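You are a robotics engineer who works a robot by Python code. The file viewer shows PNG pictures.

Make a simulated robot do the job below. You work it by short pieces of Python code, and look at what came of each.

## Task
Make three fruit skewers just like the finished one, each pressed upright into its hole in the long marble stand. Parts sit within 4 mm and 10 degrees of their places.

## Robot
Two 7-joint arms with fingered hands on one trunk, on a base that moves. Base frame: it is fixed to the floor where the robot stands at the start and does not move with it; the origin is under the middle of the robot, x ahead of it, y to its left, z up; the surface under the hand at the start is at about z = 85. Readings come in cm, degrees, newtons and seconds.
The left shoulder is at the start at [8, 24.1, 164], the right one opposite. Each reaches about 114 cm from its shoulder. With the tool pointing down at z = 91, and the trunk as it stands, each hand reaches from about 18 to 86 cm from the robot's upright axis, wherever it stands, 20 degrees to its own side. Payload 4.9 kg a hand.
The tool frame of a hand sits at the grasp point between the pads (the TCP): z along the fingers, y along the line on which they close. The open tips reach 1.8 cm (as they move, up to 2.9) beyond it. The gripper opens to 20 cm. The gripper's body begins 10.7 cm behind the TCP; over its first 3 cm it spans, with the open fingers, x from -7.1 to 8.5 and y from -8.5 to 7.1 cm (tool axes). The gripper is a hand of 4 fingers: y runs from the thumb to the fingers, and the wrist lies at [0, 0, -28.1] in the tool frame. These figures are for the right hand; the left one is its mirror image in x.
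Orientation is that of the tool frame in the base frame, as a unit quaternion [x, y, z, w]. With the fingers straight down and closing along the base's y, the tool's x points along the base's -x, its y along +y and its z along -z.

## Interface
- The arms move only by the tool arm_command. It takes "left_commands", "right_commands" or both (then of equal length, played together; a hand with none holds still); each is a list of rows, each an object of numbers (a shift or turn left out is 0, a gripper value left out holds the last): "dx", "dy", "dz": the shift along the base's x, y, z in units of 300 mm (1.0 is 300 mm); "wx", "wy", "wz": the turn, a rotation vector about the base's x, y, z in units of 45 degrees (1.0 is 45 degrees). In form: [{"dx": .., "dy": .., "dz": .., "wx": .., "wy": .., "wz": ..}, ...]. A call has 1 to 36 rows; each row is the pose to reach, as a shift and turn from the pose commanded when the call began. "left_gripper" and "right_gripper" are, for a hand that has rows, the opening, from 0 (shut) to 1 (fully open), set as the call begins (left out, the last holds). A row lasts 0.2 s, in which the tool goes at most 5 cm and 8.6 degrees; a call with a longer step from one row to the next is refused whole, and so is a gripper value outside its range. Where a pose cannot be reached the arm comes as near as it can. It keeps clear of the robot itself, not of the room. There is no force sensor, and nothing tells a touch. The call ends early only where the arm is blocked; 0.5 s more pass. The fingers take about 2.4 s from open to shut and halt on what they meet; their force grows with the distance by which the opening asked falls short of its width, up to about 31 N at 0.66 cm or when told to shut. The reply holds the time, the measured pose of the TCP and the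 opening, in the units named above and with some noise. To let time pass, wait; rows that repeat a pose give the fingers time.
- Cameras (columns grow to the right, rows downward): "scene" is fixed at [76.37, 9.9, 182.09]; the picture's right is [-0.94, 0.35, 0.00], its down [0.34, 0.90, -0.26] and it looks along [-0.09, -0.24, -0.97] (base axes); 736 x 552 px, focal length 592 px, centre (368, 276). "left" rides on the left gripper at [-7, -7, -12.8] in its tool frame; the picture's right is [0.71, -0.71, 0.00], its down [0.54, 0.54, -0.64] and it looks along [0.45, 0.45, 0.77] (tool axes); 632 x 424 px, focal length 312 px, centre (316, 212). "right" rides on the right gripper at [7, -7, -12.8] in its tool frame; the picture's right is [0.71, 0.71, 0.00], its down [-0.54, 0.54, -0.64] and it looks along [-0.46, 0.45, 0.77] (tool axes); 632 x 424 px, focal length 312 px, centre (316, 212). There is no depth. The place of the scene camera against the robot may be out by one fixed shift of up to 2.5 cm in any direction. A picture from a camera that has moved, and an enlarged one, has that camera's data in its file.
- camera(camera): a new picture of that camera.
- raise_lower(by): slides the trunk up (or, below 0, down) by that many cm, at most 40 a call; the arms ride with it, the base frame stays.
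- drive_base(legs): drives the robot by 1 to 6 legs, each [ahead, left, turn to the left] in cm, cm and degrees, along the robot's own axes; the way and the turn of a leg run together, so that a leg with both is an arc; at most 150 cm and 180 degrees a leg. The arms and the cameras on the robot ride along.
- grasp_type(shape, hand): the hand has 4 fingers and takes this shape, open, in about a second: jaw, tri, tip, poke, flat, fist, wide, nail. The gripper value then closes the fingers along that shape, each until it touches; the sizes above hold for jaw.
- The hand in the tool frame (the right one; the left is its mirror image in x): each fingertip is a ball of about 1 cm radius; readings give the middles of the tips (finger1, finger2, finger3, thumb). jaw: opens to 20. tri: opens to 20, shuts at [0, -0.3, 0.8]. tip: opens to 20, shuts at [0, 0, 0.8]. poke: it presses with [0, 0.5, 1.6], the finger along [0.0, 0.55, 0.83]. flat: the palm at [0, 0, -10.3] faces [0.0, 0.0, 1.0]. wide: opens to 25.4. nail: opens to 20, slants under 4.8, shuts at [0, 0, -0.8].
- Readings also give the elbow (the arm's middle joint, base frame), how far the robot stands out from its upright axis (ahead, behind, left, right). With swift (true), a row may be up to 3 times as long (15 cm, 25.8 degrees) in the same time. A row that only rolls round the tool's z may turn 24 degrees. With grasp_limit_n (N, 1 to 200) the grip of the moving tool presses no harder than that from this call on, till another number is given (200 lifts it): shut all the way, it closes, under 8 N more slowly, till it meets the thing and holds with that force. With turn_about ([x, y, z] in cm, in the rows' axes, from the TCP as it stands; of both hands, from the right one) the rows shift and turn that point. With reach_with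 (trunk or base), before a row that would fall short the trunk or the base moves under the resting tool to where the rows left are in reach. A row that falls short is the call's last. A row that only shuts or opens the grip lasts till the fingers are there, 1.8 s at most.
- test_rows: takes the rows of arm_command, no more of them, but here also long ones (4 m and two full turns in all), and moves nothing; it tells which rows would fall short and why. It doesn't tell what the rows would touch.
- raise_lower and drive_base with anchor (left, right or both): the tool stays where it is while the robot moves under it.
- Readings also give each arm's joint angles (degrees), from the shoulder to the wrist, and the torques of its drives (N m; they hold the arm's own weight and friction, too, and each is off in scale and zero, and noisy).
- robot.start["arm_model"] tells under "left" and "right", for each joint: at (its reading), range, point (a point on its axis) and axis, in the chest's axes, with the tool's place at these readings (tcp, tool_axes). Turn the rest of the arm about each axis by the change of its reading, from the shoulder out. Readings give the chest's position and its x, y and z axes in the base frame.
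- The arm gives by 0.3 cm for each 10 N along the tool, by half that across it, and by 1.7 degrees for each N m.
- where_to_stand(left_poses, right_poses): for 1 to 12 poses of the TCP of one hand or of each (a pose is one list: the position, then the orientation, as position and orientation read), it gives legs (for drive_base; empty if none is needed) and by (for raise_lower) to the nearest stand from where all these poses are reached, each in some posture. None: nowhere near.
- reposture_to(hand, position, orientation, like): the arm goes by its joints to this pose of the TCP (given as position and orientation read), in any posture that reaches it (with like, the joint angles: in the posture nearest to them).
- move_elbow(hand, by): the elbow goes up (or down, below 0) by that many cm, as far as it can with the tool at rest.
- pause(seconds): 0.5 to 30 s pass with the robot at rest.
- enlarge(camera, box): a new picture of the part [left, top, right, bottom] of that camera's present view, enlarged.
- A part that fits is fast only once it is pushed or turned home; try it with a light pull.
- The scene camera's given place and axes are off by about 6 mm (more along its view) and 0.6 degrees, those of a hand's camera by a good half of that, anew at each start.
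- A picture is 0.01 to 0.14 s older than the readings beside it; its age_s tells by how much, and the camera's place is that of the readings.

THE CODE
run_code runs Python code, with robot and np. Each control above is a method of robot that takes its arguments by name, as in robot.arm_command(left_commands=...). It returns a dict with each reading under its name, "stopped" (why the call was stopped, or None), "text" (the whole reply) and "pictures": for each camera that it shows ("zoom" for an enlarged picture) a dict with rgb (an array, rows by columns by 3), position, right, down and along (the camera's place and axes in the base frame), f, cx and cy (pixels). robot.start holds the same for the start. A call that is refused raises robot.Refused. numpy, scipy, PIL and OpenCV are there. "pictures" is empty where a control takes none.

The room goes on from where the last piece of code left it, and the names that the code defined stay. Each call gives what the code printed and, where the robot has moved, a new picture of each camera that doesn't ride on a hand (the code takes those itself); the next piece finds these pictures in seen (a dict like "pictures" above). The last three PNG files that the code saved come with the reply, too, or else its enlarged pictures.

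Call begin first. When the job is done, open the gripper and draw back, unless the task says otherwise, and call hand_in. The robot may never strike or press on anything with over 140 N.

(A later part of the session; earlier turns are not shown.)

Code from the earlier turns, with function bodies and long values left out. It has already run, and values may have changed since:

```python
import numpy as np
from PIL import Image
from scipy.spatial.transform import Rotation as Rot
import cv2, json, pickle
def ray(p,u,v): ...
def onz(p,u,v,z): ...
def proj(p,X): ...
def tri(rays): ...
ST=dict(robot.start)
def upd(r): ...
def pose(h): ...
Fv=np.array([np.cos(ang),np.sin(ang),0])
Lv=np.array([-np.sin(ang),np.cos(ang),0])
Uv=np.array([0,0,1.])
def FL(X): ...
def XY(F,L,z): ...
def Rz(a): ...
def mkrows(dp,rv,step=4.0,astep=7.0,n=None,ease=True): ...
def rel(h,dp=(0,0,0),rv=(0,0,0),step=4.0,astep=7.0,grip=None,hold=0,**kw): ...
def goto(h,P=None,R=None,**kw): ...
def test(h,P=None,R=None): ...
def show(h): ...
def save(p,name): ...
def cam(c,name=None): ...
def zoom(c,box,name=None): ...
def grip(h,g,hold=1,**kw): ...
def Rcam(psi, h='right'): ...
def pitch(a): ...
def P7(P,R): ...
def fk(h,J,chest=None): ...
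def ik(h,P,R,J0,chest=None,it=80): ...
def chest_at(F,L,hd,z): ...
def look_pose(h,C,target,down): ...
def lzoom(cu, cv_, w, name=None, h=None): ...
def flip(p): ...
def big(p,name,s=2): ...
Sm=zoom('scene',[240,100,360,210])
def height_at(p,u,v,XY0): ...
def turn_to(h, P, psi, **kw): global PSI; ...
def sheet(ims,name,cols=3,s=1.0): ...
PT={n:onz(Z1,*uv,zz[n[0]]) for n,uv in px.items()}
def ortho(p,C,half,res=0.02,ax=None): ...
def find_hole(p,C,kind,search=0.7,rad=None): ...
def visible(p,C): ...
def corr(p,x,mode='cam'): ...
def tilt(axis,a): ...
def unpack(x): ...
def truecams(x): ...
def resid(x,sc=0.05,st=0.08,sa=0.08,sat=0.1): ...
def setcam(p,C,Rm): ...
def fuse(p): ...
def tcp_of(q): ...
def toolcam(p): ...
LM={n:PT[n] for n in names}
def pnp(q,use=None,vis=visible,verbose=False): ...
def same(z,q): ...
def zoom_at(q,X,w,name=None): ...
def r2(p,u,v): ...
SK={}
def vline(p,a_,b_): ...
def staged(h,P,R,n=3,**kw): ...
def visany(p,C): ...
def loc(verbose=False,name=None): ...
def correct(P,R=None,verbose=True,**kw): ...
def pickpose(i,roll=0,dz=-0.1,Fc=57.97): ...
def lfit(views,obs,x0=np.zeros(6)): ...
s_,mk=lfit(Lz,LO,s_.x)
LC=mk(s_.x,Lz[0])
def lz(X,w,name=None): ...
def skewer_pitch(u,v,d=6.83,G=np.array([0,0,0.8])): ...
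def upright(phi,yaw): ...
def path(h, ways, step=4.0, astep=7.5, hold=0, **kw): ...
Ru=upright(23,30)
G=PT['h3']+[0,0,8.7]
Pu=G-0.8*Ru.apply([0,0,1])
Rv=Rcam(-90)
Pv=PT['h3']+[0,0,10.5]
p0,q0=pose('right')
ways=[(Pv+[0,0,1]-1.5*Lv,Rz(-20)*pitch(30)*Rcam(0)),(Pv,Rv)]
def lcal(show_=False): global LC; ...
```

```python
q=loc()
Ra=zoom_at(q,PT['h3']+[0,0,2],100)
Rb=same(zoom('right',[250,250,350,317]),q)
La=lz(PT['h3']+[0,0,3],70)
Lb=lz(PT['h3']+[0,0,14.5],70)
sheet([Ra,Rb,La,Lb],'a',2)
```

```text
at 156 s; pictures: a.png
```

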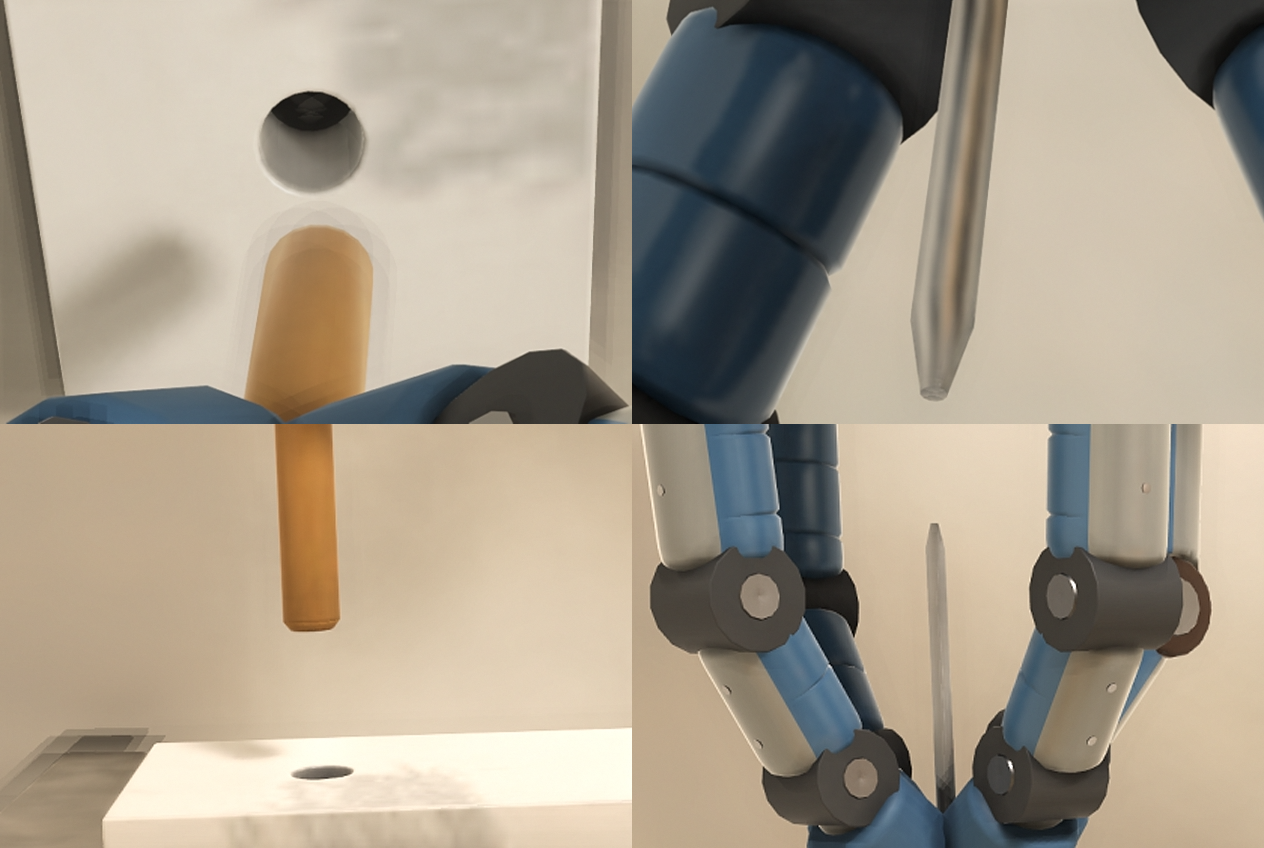

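```python
T,e=tri([ray(Rb,302,393),ray(Lb,302,99)]);B,e2=tri([ray(Ra,320,277),ray(La,311.5,198.5)])
print('tip',FL(T-PT['h3']),e,'bottom',FL(B-PT['h3']),e2,np.linalg.norm(T-B))
ax=(T-B)/np.linalg.norm(T-B);print('tilt',np.degrees(FL(ax)[:2]))
pt,qt=tcp_of(q);print('in tool',qt.inv().apply(T-pt),qt.inv().apply(B-pt))
```

```text
tip [ 0.82  0.38 16.86] [0.017791973678140643, 0.017791973678130256] bottom [-0.06  0.13  3.27] [0.01626354275365409, 0.016263542753656258] 13.615795533636458
tilt [3.69 1.04]
in tool [-0.61 -0.25 -6.35] [0.16 0.18 7.24]
at 156 s; pictures: none, as the robot has not moved
```

```python
def align(T,B,target,pt,**kw):
    ax=(T-B)/np.linalg.norm(T-B); rv=np.cross(ax,Uv); rv=rv/np.linalg.norm(rv)*np.arccos(ax[2])
    newp=target+Rot.from_rotvec(rv).apply(pt-B)
    return rel('right',newp-pt,rv,**kw)
align(T,B,PT['h3']+[0,0,0.65],pt,step=0.8,astep=1.5,hold=2)
def skviews(H,zb):
    global q,Ra,Rb,La,Lb
    lcal()
    q=loc(True)
    Ra=zoom_at(q,H+[0,0,zb/2],80)
    Rb=same(zoom('right',[250,250,380,337]),q)
    La=lz(H+[0,0,zb],50)
    Lb=lz(H+[0,0,zb+12],50)
    sheet([Ra,Rb,La,Lb],'a',2)
skviews(PT['h3'],0.6)
pt2,qt2=tcp_of(q)
Tt,Bt=qt.inv().apply(T-pt),qt.inv().apply(B-pt)
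print('pred',proj(Ra,pt2+qt2.apply(Bt)),proj(Rb,pt2+qt2.apply(Tt)),proj(La,pt2+qt2.apply(Bt)),proj(Lb,pt2+qt2.apply(Tt)),FL(pt2+qt2.apply(Bt)-PT['h3']),proj(Ra,PT['h3']),proj(La,PT['h3']))
```

```text
left fit 21 [ 0.01  0.01 -0.    0.    0.01 -0.01] 0.11949592275931308
pred [305.11 232.04] [232.64 305.09] [313.73 206.38] [309.28  94.42] [ 0.08 -0.03  0.7 ] [318.15 198.36] [312.71 253.04]
at 158 s; pictures: scene, a.png
```

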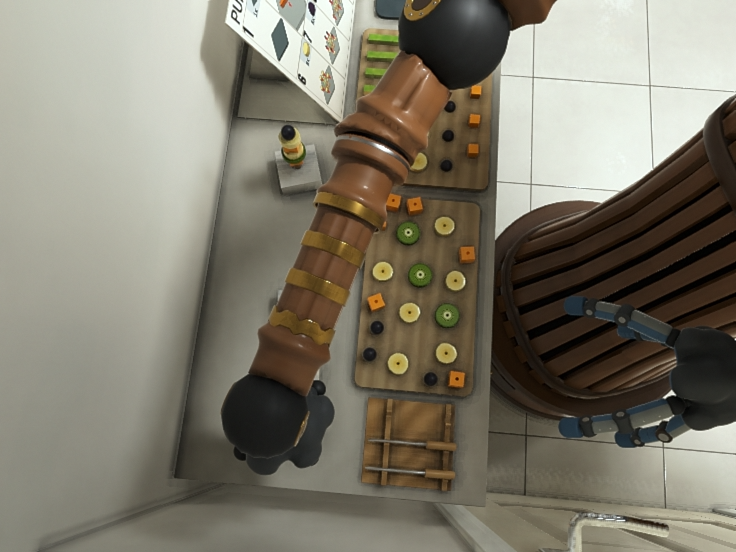

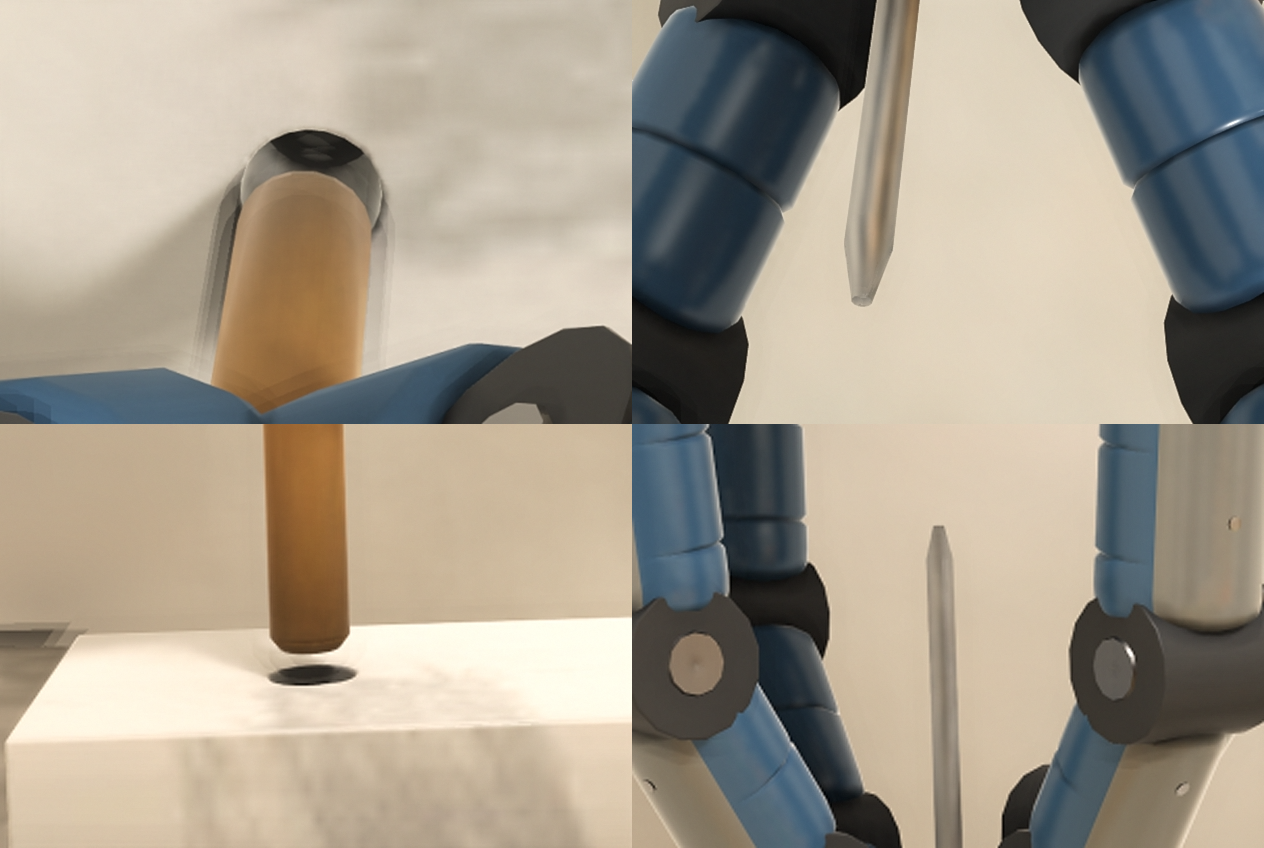

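```python
ims=[]
rel('right',-0.02*Fv-0.02*Lv+[0,0,-1.3],step=0.3,hold=1); print(FL(pose('right')[0]),ST['right_fingertips'])
ims.append(lz(PT['h3']+[0,0,3],90)); ims.append(same(zoom('right',[246,70,386,164]),q))
rel('right',[0,0,-1.15],step=0.25,hold=2); print(FL(pose('right')[0]),ST['right_fingertips'])
ims.append(lz(PT['h3']+[0,0,3],90)); ims.append(same(zoom('right',[246,70,386,164]),q))
sheet(ims,'a',2)
print([proj(ims[2],PT['h3']+[0,0,z]) for z in (0,2.5)])
```

```text
[75.88 41.46 95.06] [[0.73, -0.16, 0.38], [-0.03, 0.91, 0.52], [-0.99, 0.52, 0.58], [-0.07, -0.99, 0.61]]
[75.76 41.6  93.92] [[0.73, -0.16, 0.38], [-0.03, 0.91, 0.52], [-0.99, 0.52, 0.58], [-0.07, -0.99, 0.61]]
[array([321.2, 318. ]), array([318.33, 228.78])]
at 160 s; pictures: scene, a.png
```

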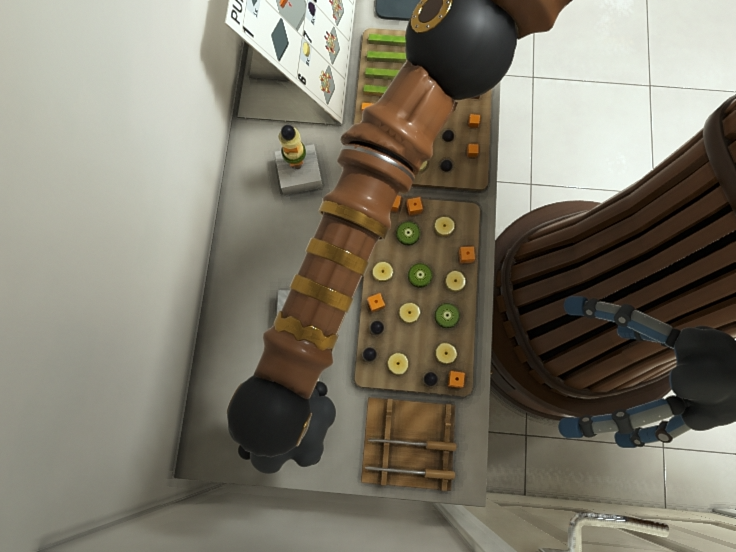

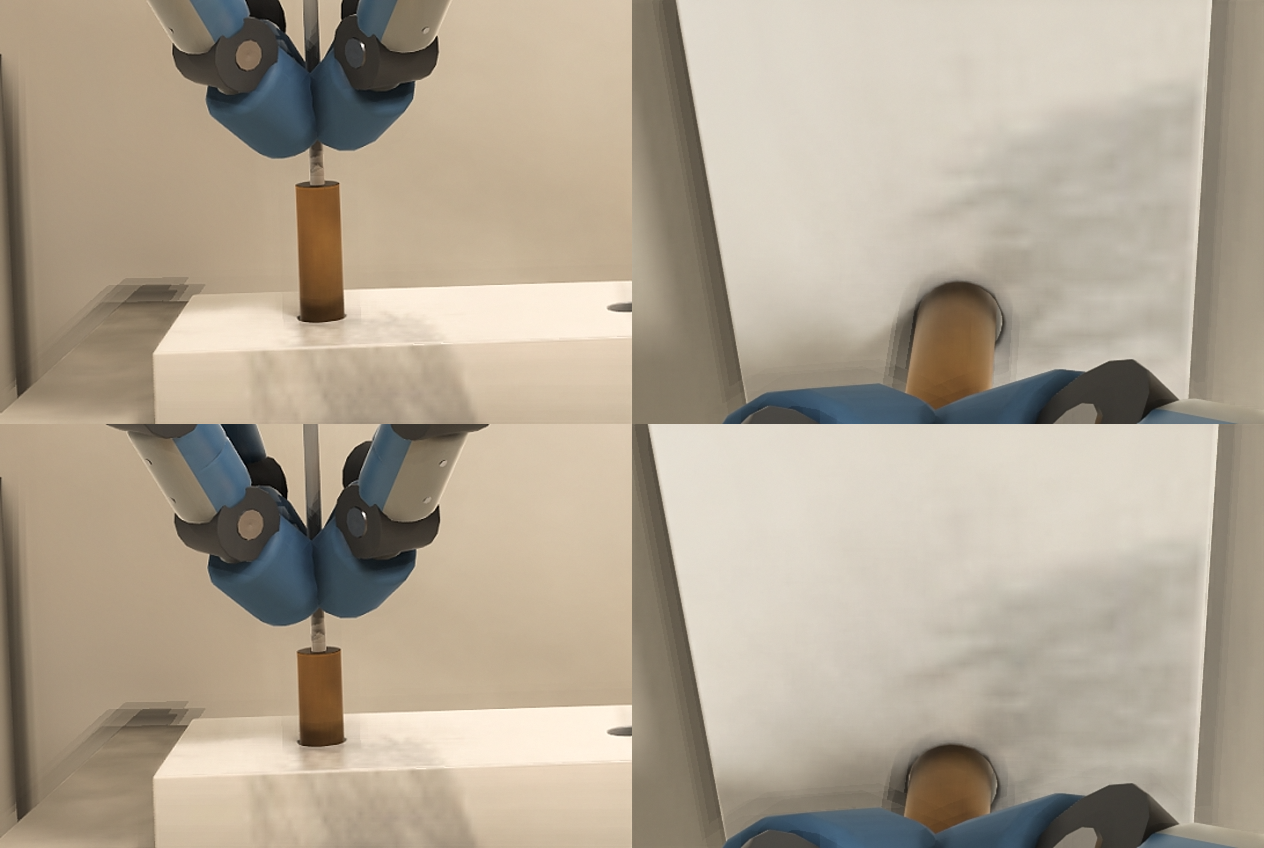

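```python
def force_est():
    # tool force from the joint torques relative to a reference
    t,a,pts,axs=fk('right',ST['right_joint angles'])
    Jm=np.array([np.r_[np.cross(axs[i],t-pts[i])/100,axs[i]] for i in range(7)])
    return Jm,np.array(ST['right_joint torques'])
ims=[]
print(ST['right_joint torques'])
for d in [0.25,0.25,0.25,0.25]:
    rel('right',[0,0,-d],step=0.13,hold=2); print(FL(pose('right')[0]),ST['right_joint torques'],ST['right_fingertips'])
    ims.append(lz(PT['h3']+[0,0,2.3],60))
sheet(ims,'a',2)
print([proj(ims[2],PT['h3']+[0,0,z]) for z in (0,2.5)])
```

```text
[-1.02, 32.99, 14.08, 10.48, -0.06, -0.05, 0.04]
[75.89 41.48 93.7 ] [-0.46, 30.73, 12.77, 8.54, -0.26, 0.3, -0.01] [[0.73, -0.16, 0.38], [0.04, 0.83, 0.47], [-0.86, 0.48, 0.46], [-0.07, -0.99, 0.61]]
[75.93 41.46 93.66] [-0.29, 29.93, 12.6, 7.51, -0.48, 0.39, 0.04] [[0.73, -0.16, 0.38], [0.07, 0.76, 0.54], [-0.86, 0.48, 0.46], [-0.07, -0.99, 0.61]]
[75.84 41.46 93.68] [0.03, 27.46, 10.34, 5.74, -0.57, 0.75, 0.05] [[0.73, -0.16, 0.38], [0.07, 0.76, 0.54], [-0.86, 0.48, 0.46], [-0.04, -0.95, 0.5]]
[75.76 41.36 93.4 ] [-0.24, 27.76, 8.84, 5.3, -0.4, 0.83, -0.01] [[0.6, -0.15, 0.41], [0.14, 0.73, 0.56], [-0.86, 0.61, 0.52], [0.0, -1.07, 0.61]]
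[array([323.77, 335.74]), array([319.41, 200.54])]
at 164 s; pictures: scene, a.png
```

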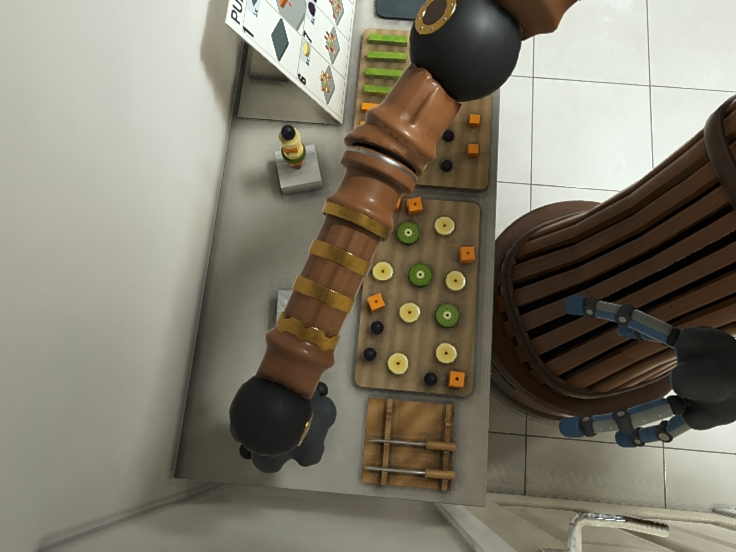

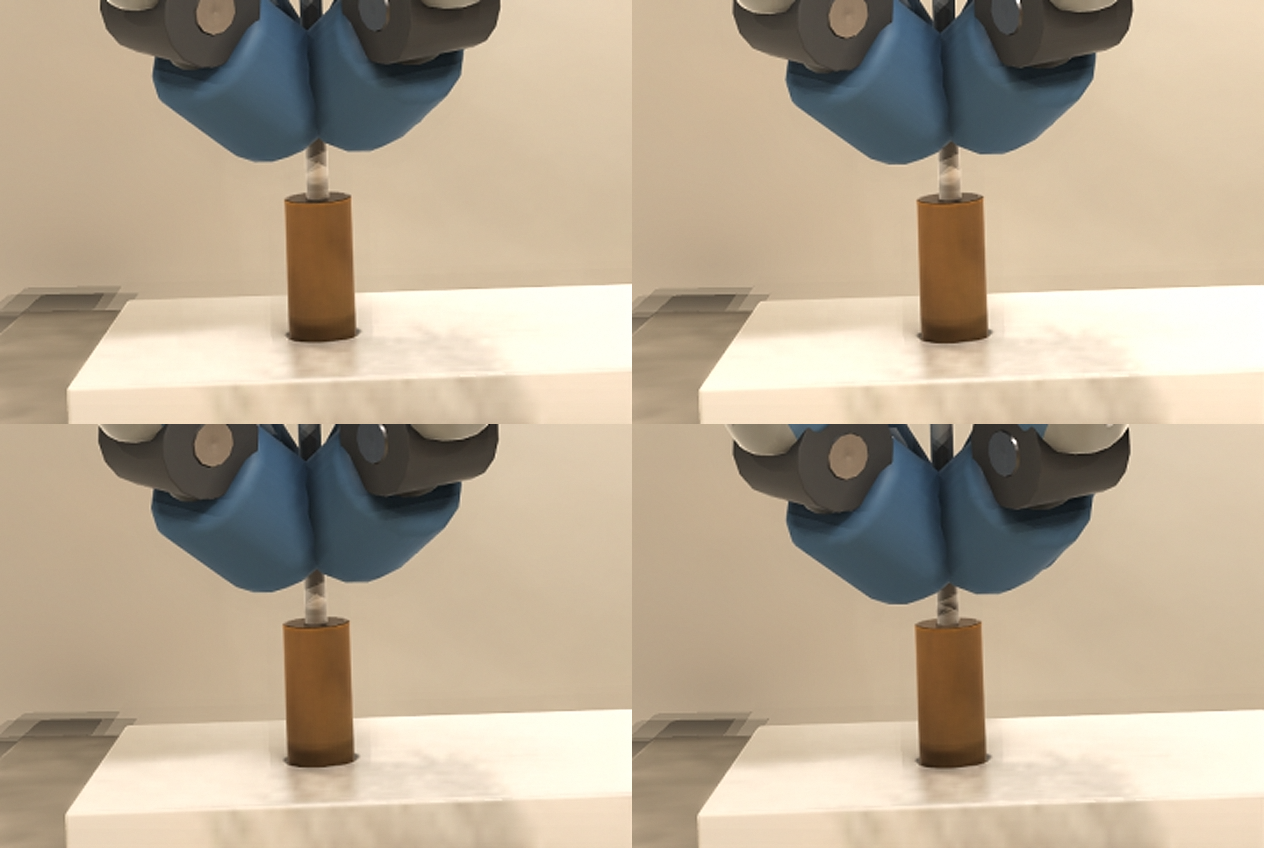

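```python
ims=[]
for d in [0.45,0.15,0.1,0.1]:
    rel('right',[0,0,d],step=0.15,hold=2); print(FL(pose('right')[0]),ST['right_joint torques'],ST['right_fingertips'])
    ims.append(lz(PT['h3']+[0,0,2.3],60))
lcal()
Mz=lz(XY(80.5,-1.3,95),100)
ims.append(Mz)
sheet(ims,'a',2)
```

```text
[75.83 41.49 93.07] [1.27, 35.26, 13.69, 9.31, -1.28, 0.33, -0.13] [[0.7, -0.29, 0.44], [0.34, 0.68, 0.51], [-0.78, 0.69, 0.48], [0.02, -1.11, 0.65]]
[75.86 41.44 93.17] [1.64, 36.6, 14.99, 9.78, -1.36, 0.39, 0.1] [[0.7, -0.29, 0.44], [0.34, 0.68, 0.51], [-0.78, 0.69, 0.48], [0.02, -1.11, 0.65]]
[75.73 41.41 93.45] [0.61, 37.08, 15.5, 8.51, -1.39, 0.0, 0.06] [[0.89, -0.34, 0.51], [0.34, 0.68, 0.51], [-0.78, 0.69, 0.48], [0.0, -1.14, 0.74]]
[75.79 41.41 93.49] [1.45, 36.46, 15.97, 8.48, -1.65, 0.07, -0.06] [[0.61, -0.18, 0.41], [0.34, 0.68, 0.51], [-0.85, 0.67, 0.51], [0.0, -1.05, 0.68]]
left fit 19 [ 0.01  0.03 -0.    0.01 -0.01 -0.02] 0.11986196820296868
at 167 s; pictures: scene, a.png
```

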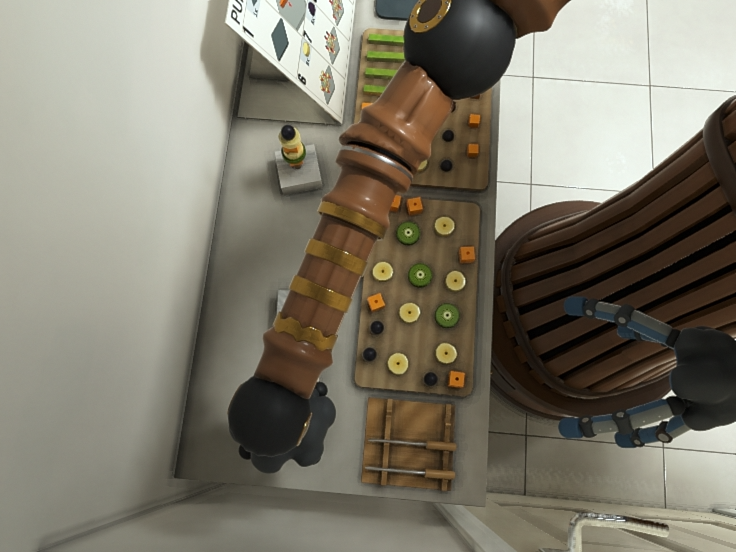

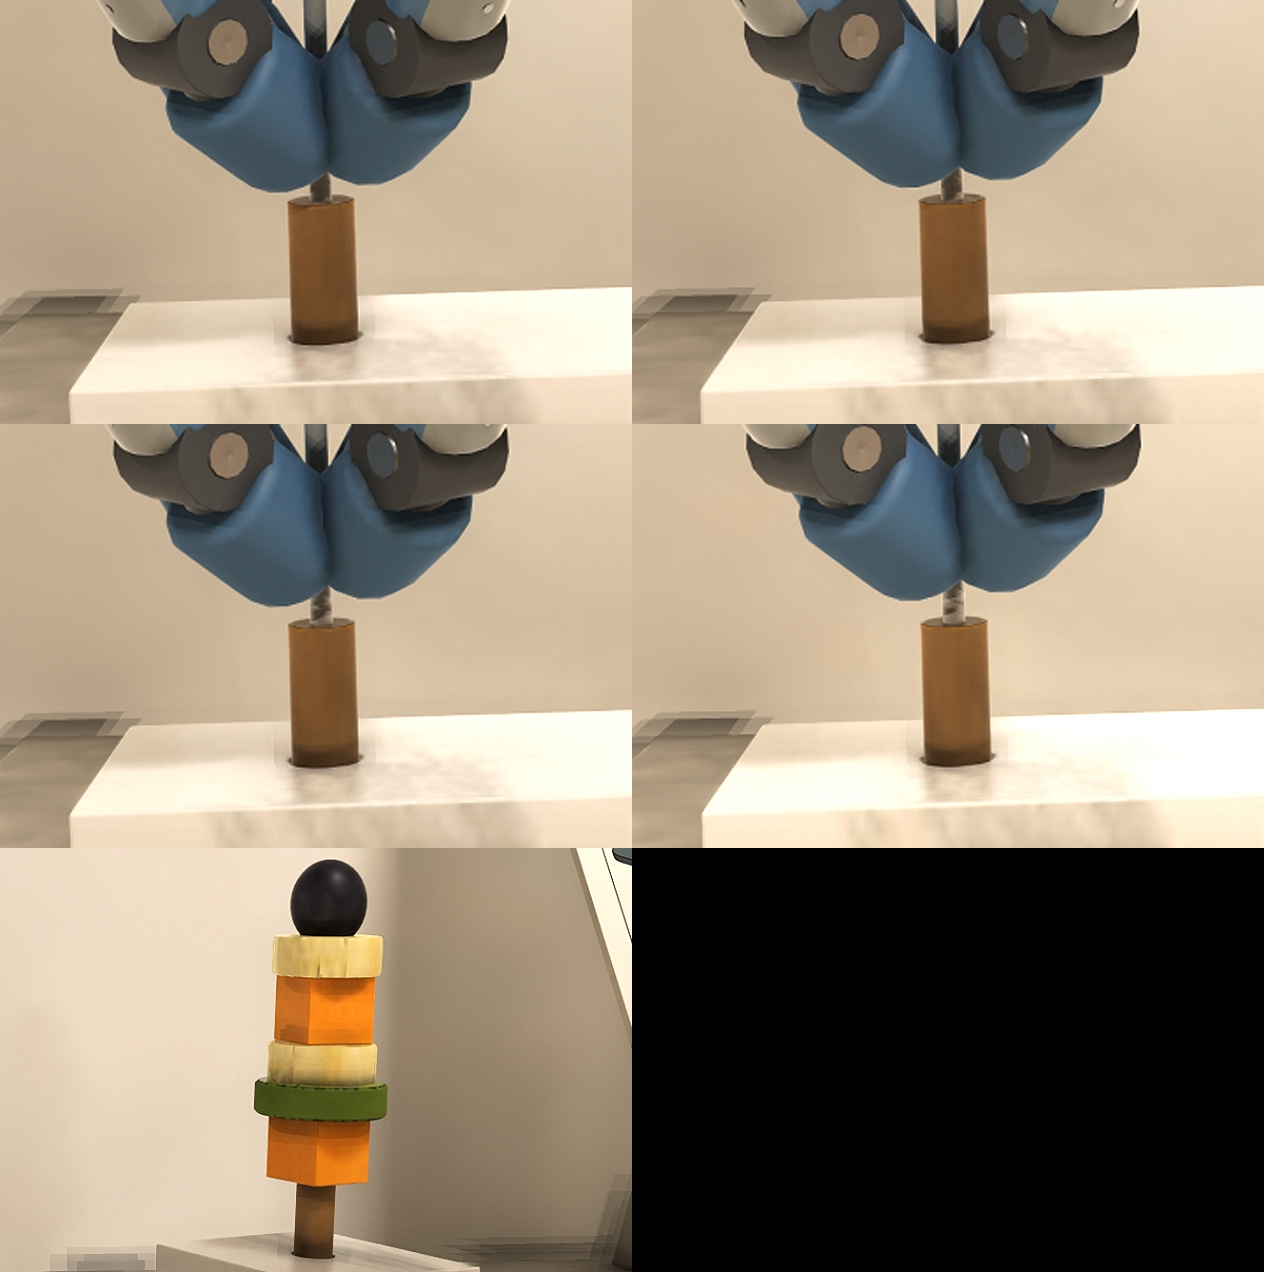

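```python
rel('right',[0,0,-0.35],step=0.15,hold=1)
grip('right',0.25,hold=4,grasp_limit_n=12);print(ST['right_fingertips'])
rel('right',[0,0,11],step=2);show('right')
lcal()
Mz=lz(XY(80.5,-1.3,95),110,'a')
La=lz(PT['h3']+[0,0,6],110,'b')
q=loc(True,'c')
```

```text
[[3.5, 0.01, 0.77], [0.0, 3.41, 0.75], [-3.32, -0.02, 0.87], [0.02, -3.49, 0.85]]
right pos [ 86.36   4.38 104.42] FL [ 75.85  41.53 104.42] x [-0.94 -0.33 -0.06] y [-0.33  0.94 -0.03] z [ 0.07 -0.01 -1.  ] w 4.96 elbowFL [ 61.34   1.45 134.29] J [3.5, 57.8, -70.2, 63.6, 49.3, -89.0, -58.6]
left fit 20 [-0.01 -0.04 -0.01 -0.    0.02  0.02] 0.1104457924567157
at 172 s; pictures: scene, a.png, b.png, c.png
```

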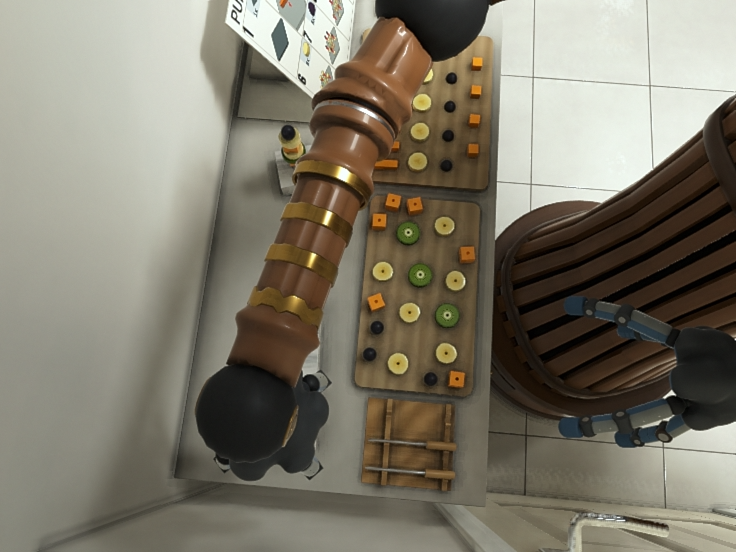

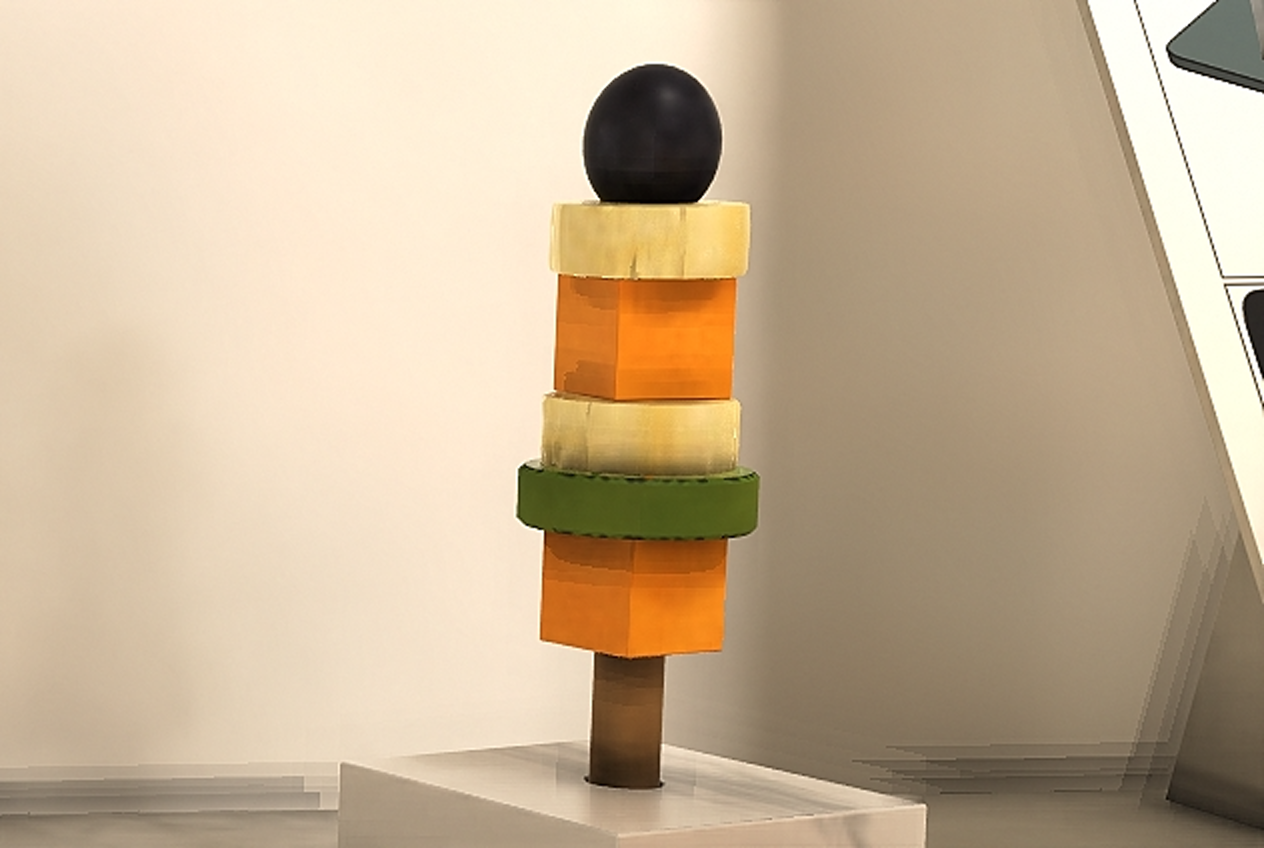

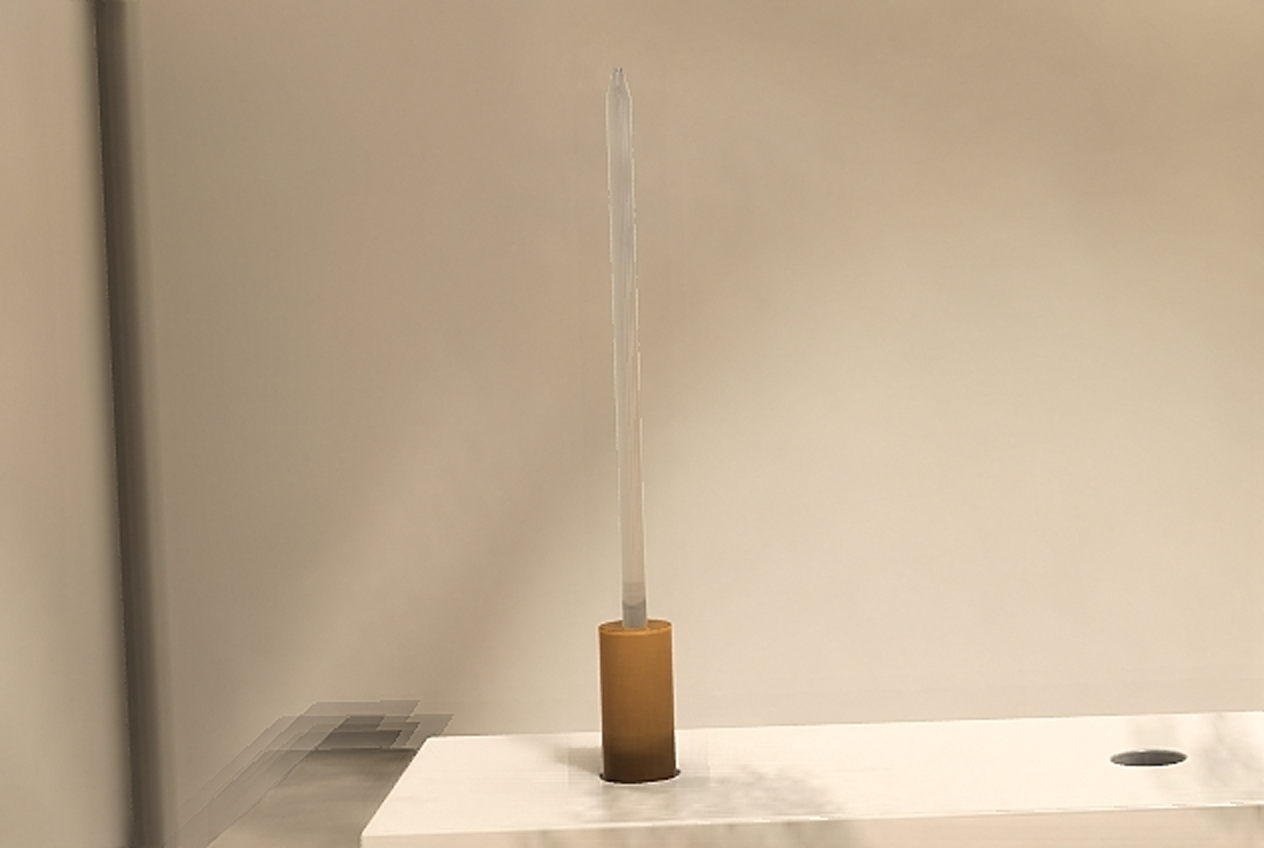

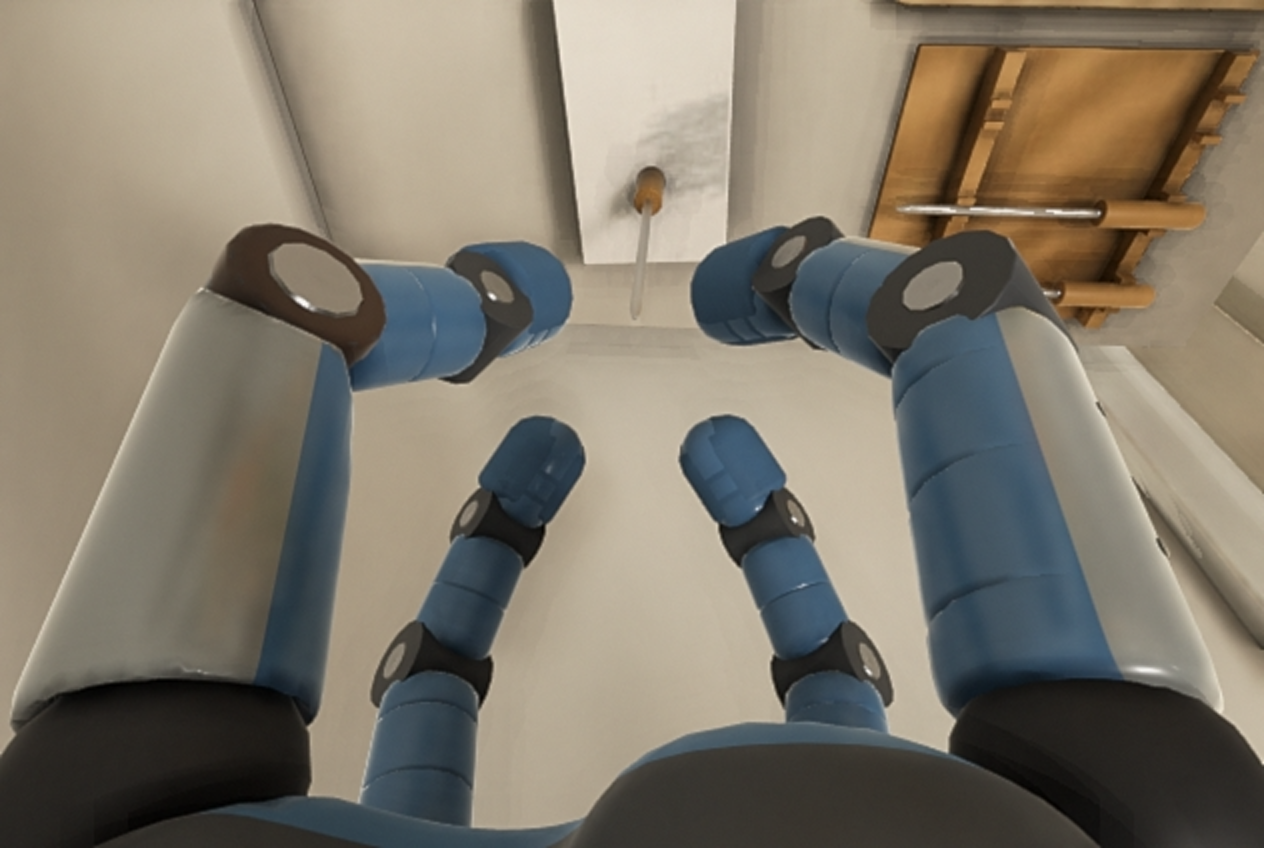

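```python
del LM['h3']
# scene camera fit from the start picture
Sz=zoom('scene',[280,185,500,400]); SO=[]
for it in range(2):
    x=np.zeros(6) if it==0 else s_.x
    zq=Sz if it==0 else mk(x,Sz); SO=[]
    for n,C in LM.items():
        Pp_,sc_,rms,rad,im=find_hole(zq,C,n[0],search=0.8 if it==0 else 0.4,rad=0.63 if n[0]=='h' else 0.25)
        if sc_>0.15 and rms<0.04: SO.append((0,n,proj(zq,Pp_)))
    s_,mk=lfit([Sz],SO,x)
print(len(SO),s_.x,np.median(np.abs(s_.fun[:-6])))
SC=mk(s_.x,Sz)
Mh,e=tri([ray(same(Sm,SC),356.5,329),r2(Mz,624,781)]);print('model hole',FL(Mh),e)
for n,(u,v) in dict(hole=(624,781),cube1bot=(632,646),kiwibot=(637,527),kiwitop=(639,469),cube2bot=(643,394),ban2bot=(647,273),ban2top=(651,202),top=(655,64)).items():
    print(n,(height_at(Mz,u/2,v/2,Mh)[2]-Mh[2]).round(2))
print('mine handle top',height_at(La,635/2,626/2,PT['h3'])[2]-88.39,'tip',height_at(La,618/2,68/2,PT['h3'])-PT['h3'])
def cube_yaw(p,C,us,z):
    best=None
    for a in np.arange(-45,45,0.25):
        cs=np.array([C+Rz(a-25.8).apply([sx*1.1,sy*1.1,0])+[0,0,z] for sx in(-1,1) for sy in(-1,1)])
        uv=proj(p,cs);near=np.argmin(np.linalg.norm(cs-p['position'],axis=1))
        pr=np.array([uv[:,0].min(),uv[near,0],uv[:,0].max()]);e=pr-np.array(us)/2;e-=e.mean()
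        if best is None or np.abs(e).sum()<best[0]: best=(np.abs(e).sum(),a)
    return best
print('cube1',cube_yaw(Mz,Mh,[541,630,723],2.5),'cube2',cube_yaw(Mz,Mh,[555,617,733],7.1))
sm=same(Sm,SC)
a_,b_=onz(sm,274,440,Mh[2]),onz(sm,474,403,Mh[2]);d=FL(a_-b_);print('small stand yaw',np.degrees(np.arctan2(d[1],d[0])),np.linalg.norm(d))
d=FL(PT['h3']-PT['h1']);print('long stand yaw',np.degrees(np.arctan2(d[1],d[0]))-90)
```

```text
15 [-0.12  0.11  0.11 -0.11  0.03  0.19] 0.17080955607290044
model hole [80.22 -1.34 88.41] [0.01097172495436383, 0.010971724954367351]
hole -0.0
cube1bot 2.52
kiwibot 4.73
kiwitop 5.8
cube2bot 7.17
ban2bot 9.38
ban2top 10.67
top 13.16
mine handle top 2.5491641718013653 tip [-0.01 -0.02 11.82]
cube1 (np.float64(2.244012120127157), np.float64(16.75)) cube2 (np.float64(1.6460959123007797), np.float64(1.75))
small stand yaw 16.23831697021902 6.913635938873757
long stand yaw 3.61109792579812
at 172 s; pictures: 281_zoom.png
```

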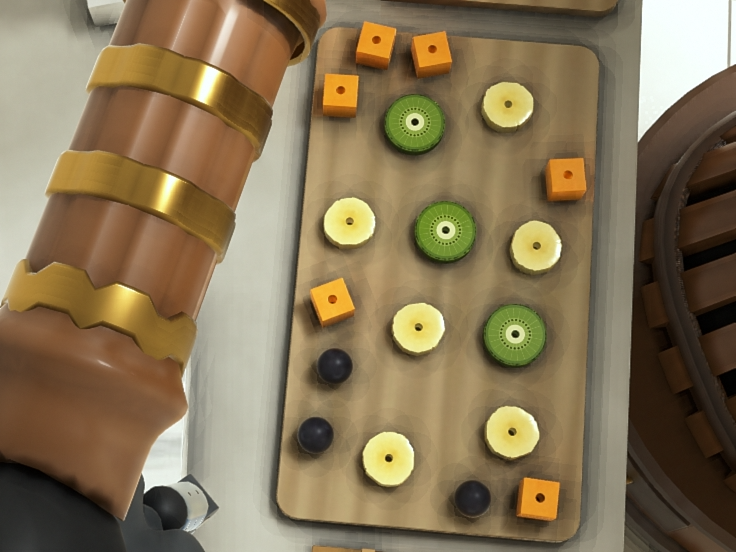

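```python
Pp,Rp=pickpose(2,dz=-0.05,Fc=57.5)
rel('right',[0,0,2])
goto('right',XY(60,38,106),Rcam(-60))
goto('right',Pp+[0,0,9],Rp);PSI=0
r=grip('right',0.115,hold=3);print(ST['right_width'],ST['right_fingertips'])
correct(Pp+[0,0,3],Rp,step=2)
correct(Pp+[0,0,1.2],Rp,step=1)
q=loc(True); print(FL(tcp_of(q)[0]-Pp),ST['right_fingertips'])
z=zoom_at(q,Pp,260,'a'); print(proj(z,SK[2][1])*2)
show('right')
```

```text
2.24 [[2.11, 0.0, 0.8], [-0.02, 2.05, 0.78], [-2.0, 0.02, 0.8], [-0.05, -2.22, 0.75]]
pnp ['k3', 'b5', 'b6'] [-0.06  0.02 -0.05  0.02 -0.03 -0.  ] 0.7817768377071843
corr [-0.09 -0.25 -5.86] [ 0.16 -0.22  0.12]
pnp ['k3', 'b6'] [ 0.02  0.04 -0.02 -0.   -0.01  0.  ] 0.20940983341574793
corr [-0.06  0.11 -1.77] [-0.08 -0.14  0.06]
pnp ['b5', 'b6'] [ 0.01  0.03  0.02  0.04 -0.1   0.04] 4.871906603159459
[-0.    0.14  1.23] [[2.11, 0.0, 0.8], [0.0, 2.13, 0.84], [-2.0, 0.02, 0.8], [-0.05, -2.22, 0.75]]
[633.46 523.11]
right pos [70.66 13.74 89.04] FL [57.64 43.12 89.04] x [ 0.32 -0.94 -0.12] y [-0.93 -0.33  0.12] z [-0.16  0.08 -0.98] w 2.25 elbowFL [ 56.06   3.93 129.66] J [-2.7, 51.5, -83.2, 57.9, 63.7, -76.3, -141.7]
at 180 s; pictures: scene, a.png
```

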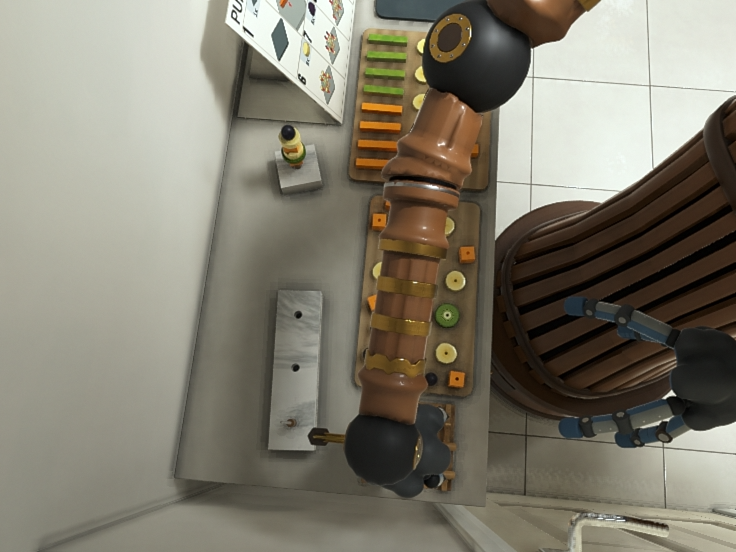

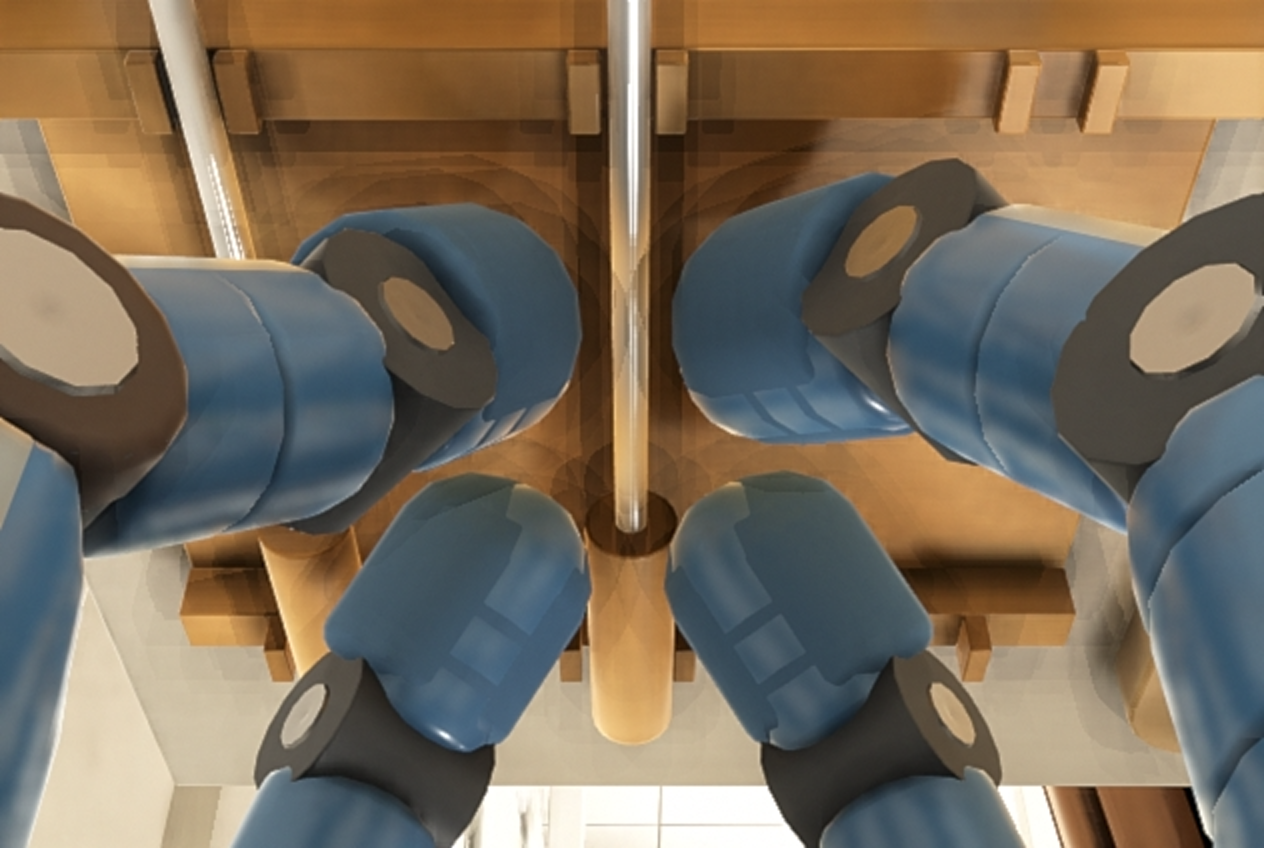

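```python
rel('right',-0.03*Lv+[0,0,-1.22],step=0.5,hold=1)
ims=[cam('right')]
r=grip('right',0.0,hold=6,grasp_limit_n=12)
print(ST['right_width'],ST['right_fingertips']);ims.append(cam('right'))
rel('right',(0,0,2),step=0.5,hold=2)
print(ST['right_width'],ST['right_fingertips']);ims.append(cam('right'))
ims.append(lz(Pp,130))
sheet(ims,'a',2)
```

```text
0.72 [[1.35, 0.13, 0.73], [0.06, 1.36, 0.68], [-1.23, 0.02, 0.7], [-0.02, -1.09, 0.74]]
0.76 [[1.35, 0.13, 0.73], [0.06, 1.36, 0.68], [-1.23, 0.02, 0.7], [-0.02, -1.09, 0.74]]
at 184 s; pictures: scene, a.png
```

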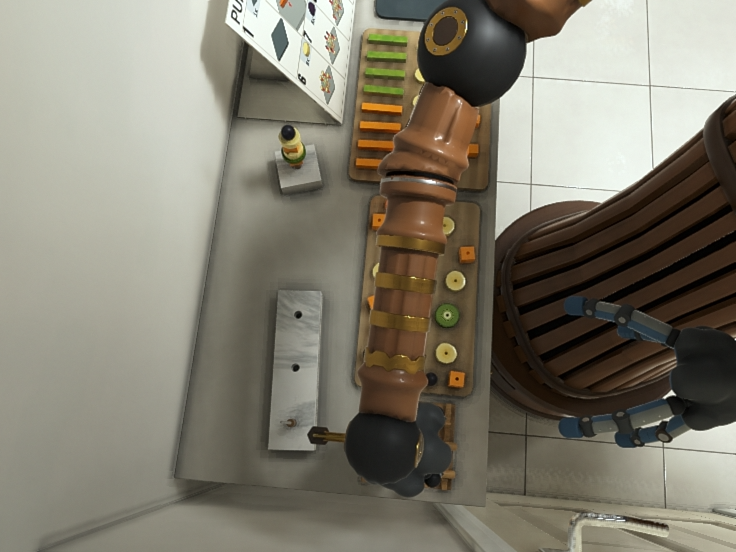

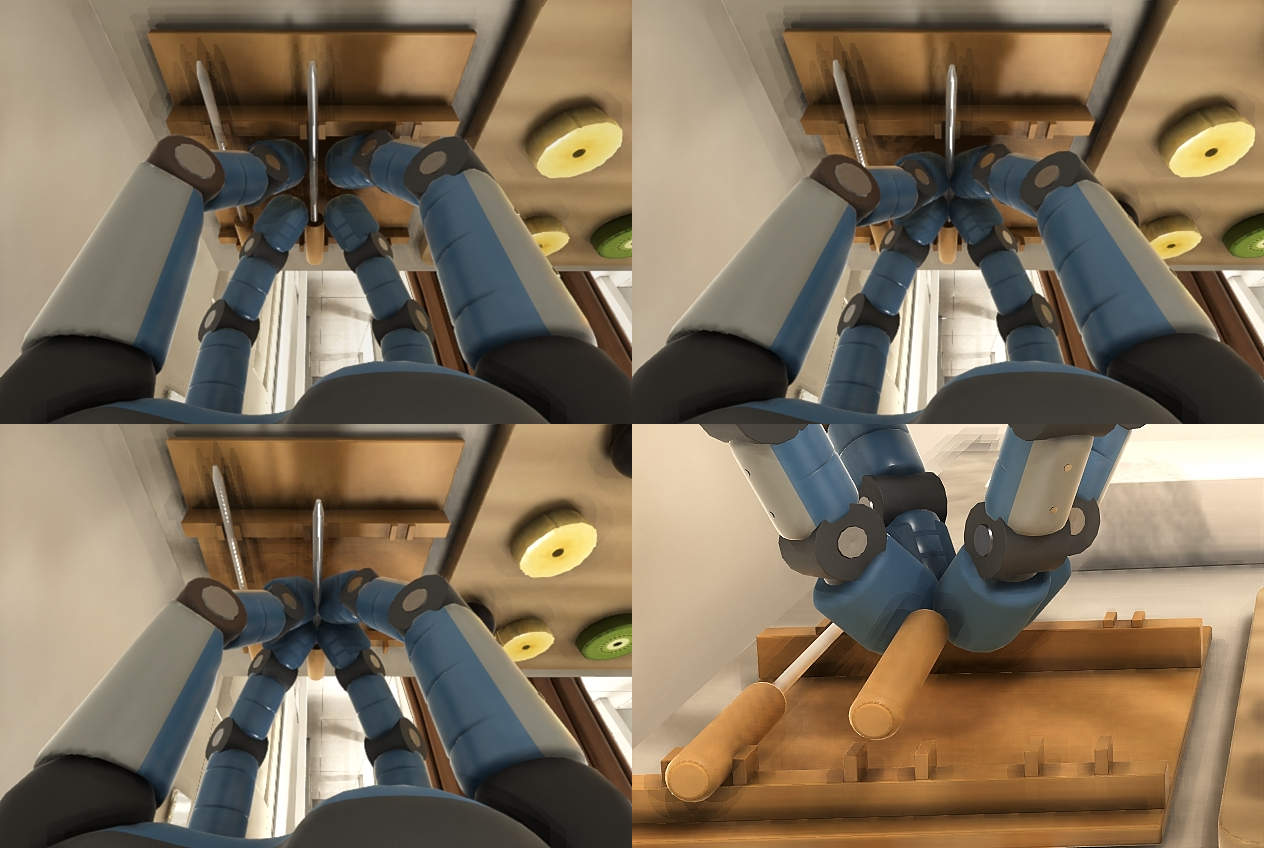

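```python
rel('right',(0,0,6.5),step=1.5,hold=1)
ims=[cam('right')]
def snapped(): return np.mean([np.hypot(t[0],t[1]) for t in ST['right_fingertips']])<1.05
for i in range(5):
    if snapped(): break
    upd(robot.pause(seconds=3)); ims.append(cam('right'));print(ST['t'],ST['right_fingertips'])
ims.append(lz(pose('right')[0]-[0,0,3],220))
sheet(ims,'a',3,0.7)
```

```text
188.5 [[1.32, 0.09, 0.61], [0.06, 1.36, 0.68], [-1.23, 0.02, 0.7], [-0.02, -1.09, 0.74]]
191.5 [[1.32, 0.09, 0.61], [0.06, 1.36, 0.68], [-1.23, 0.02, 0.7], [-0.02, -1.09, 0.74]]
194.5 [[1.32, 0.09, 0.61], [0.06, 1.36, 0.68], [-1.23, 0.02, 0.7], [-0.02, -1.09, 0.74]]
197.5 [[1.32, 0.09, 0.61], [0.01, 1.31, 0.72], [-1.23, 0.02, 0.7], [-0.02, -1.09, 0.74]]
200.5 [[1.32, 0.09, 0.61], [0.01, 1.31, 0.72], [-1.23, 0.02, 0.7], [-0.02, -1.09, 0.74]]
at 201 s; pictures: scene, a.png
```

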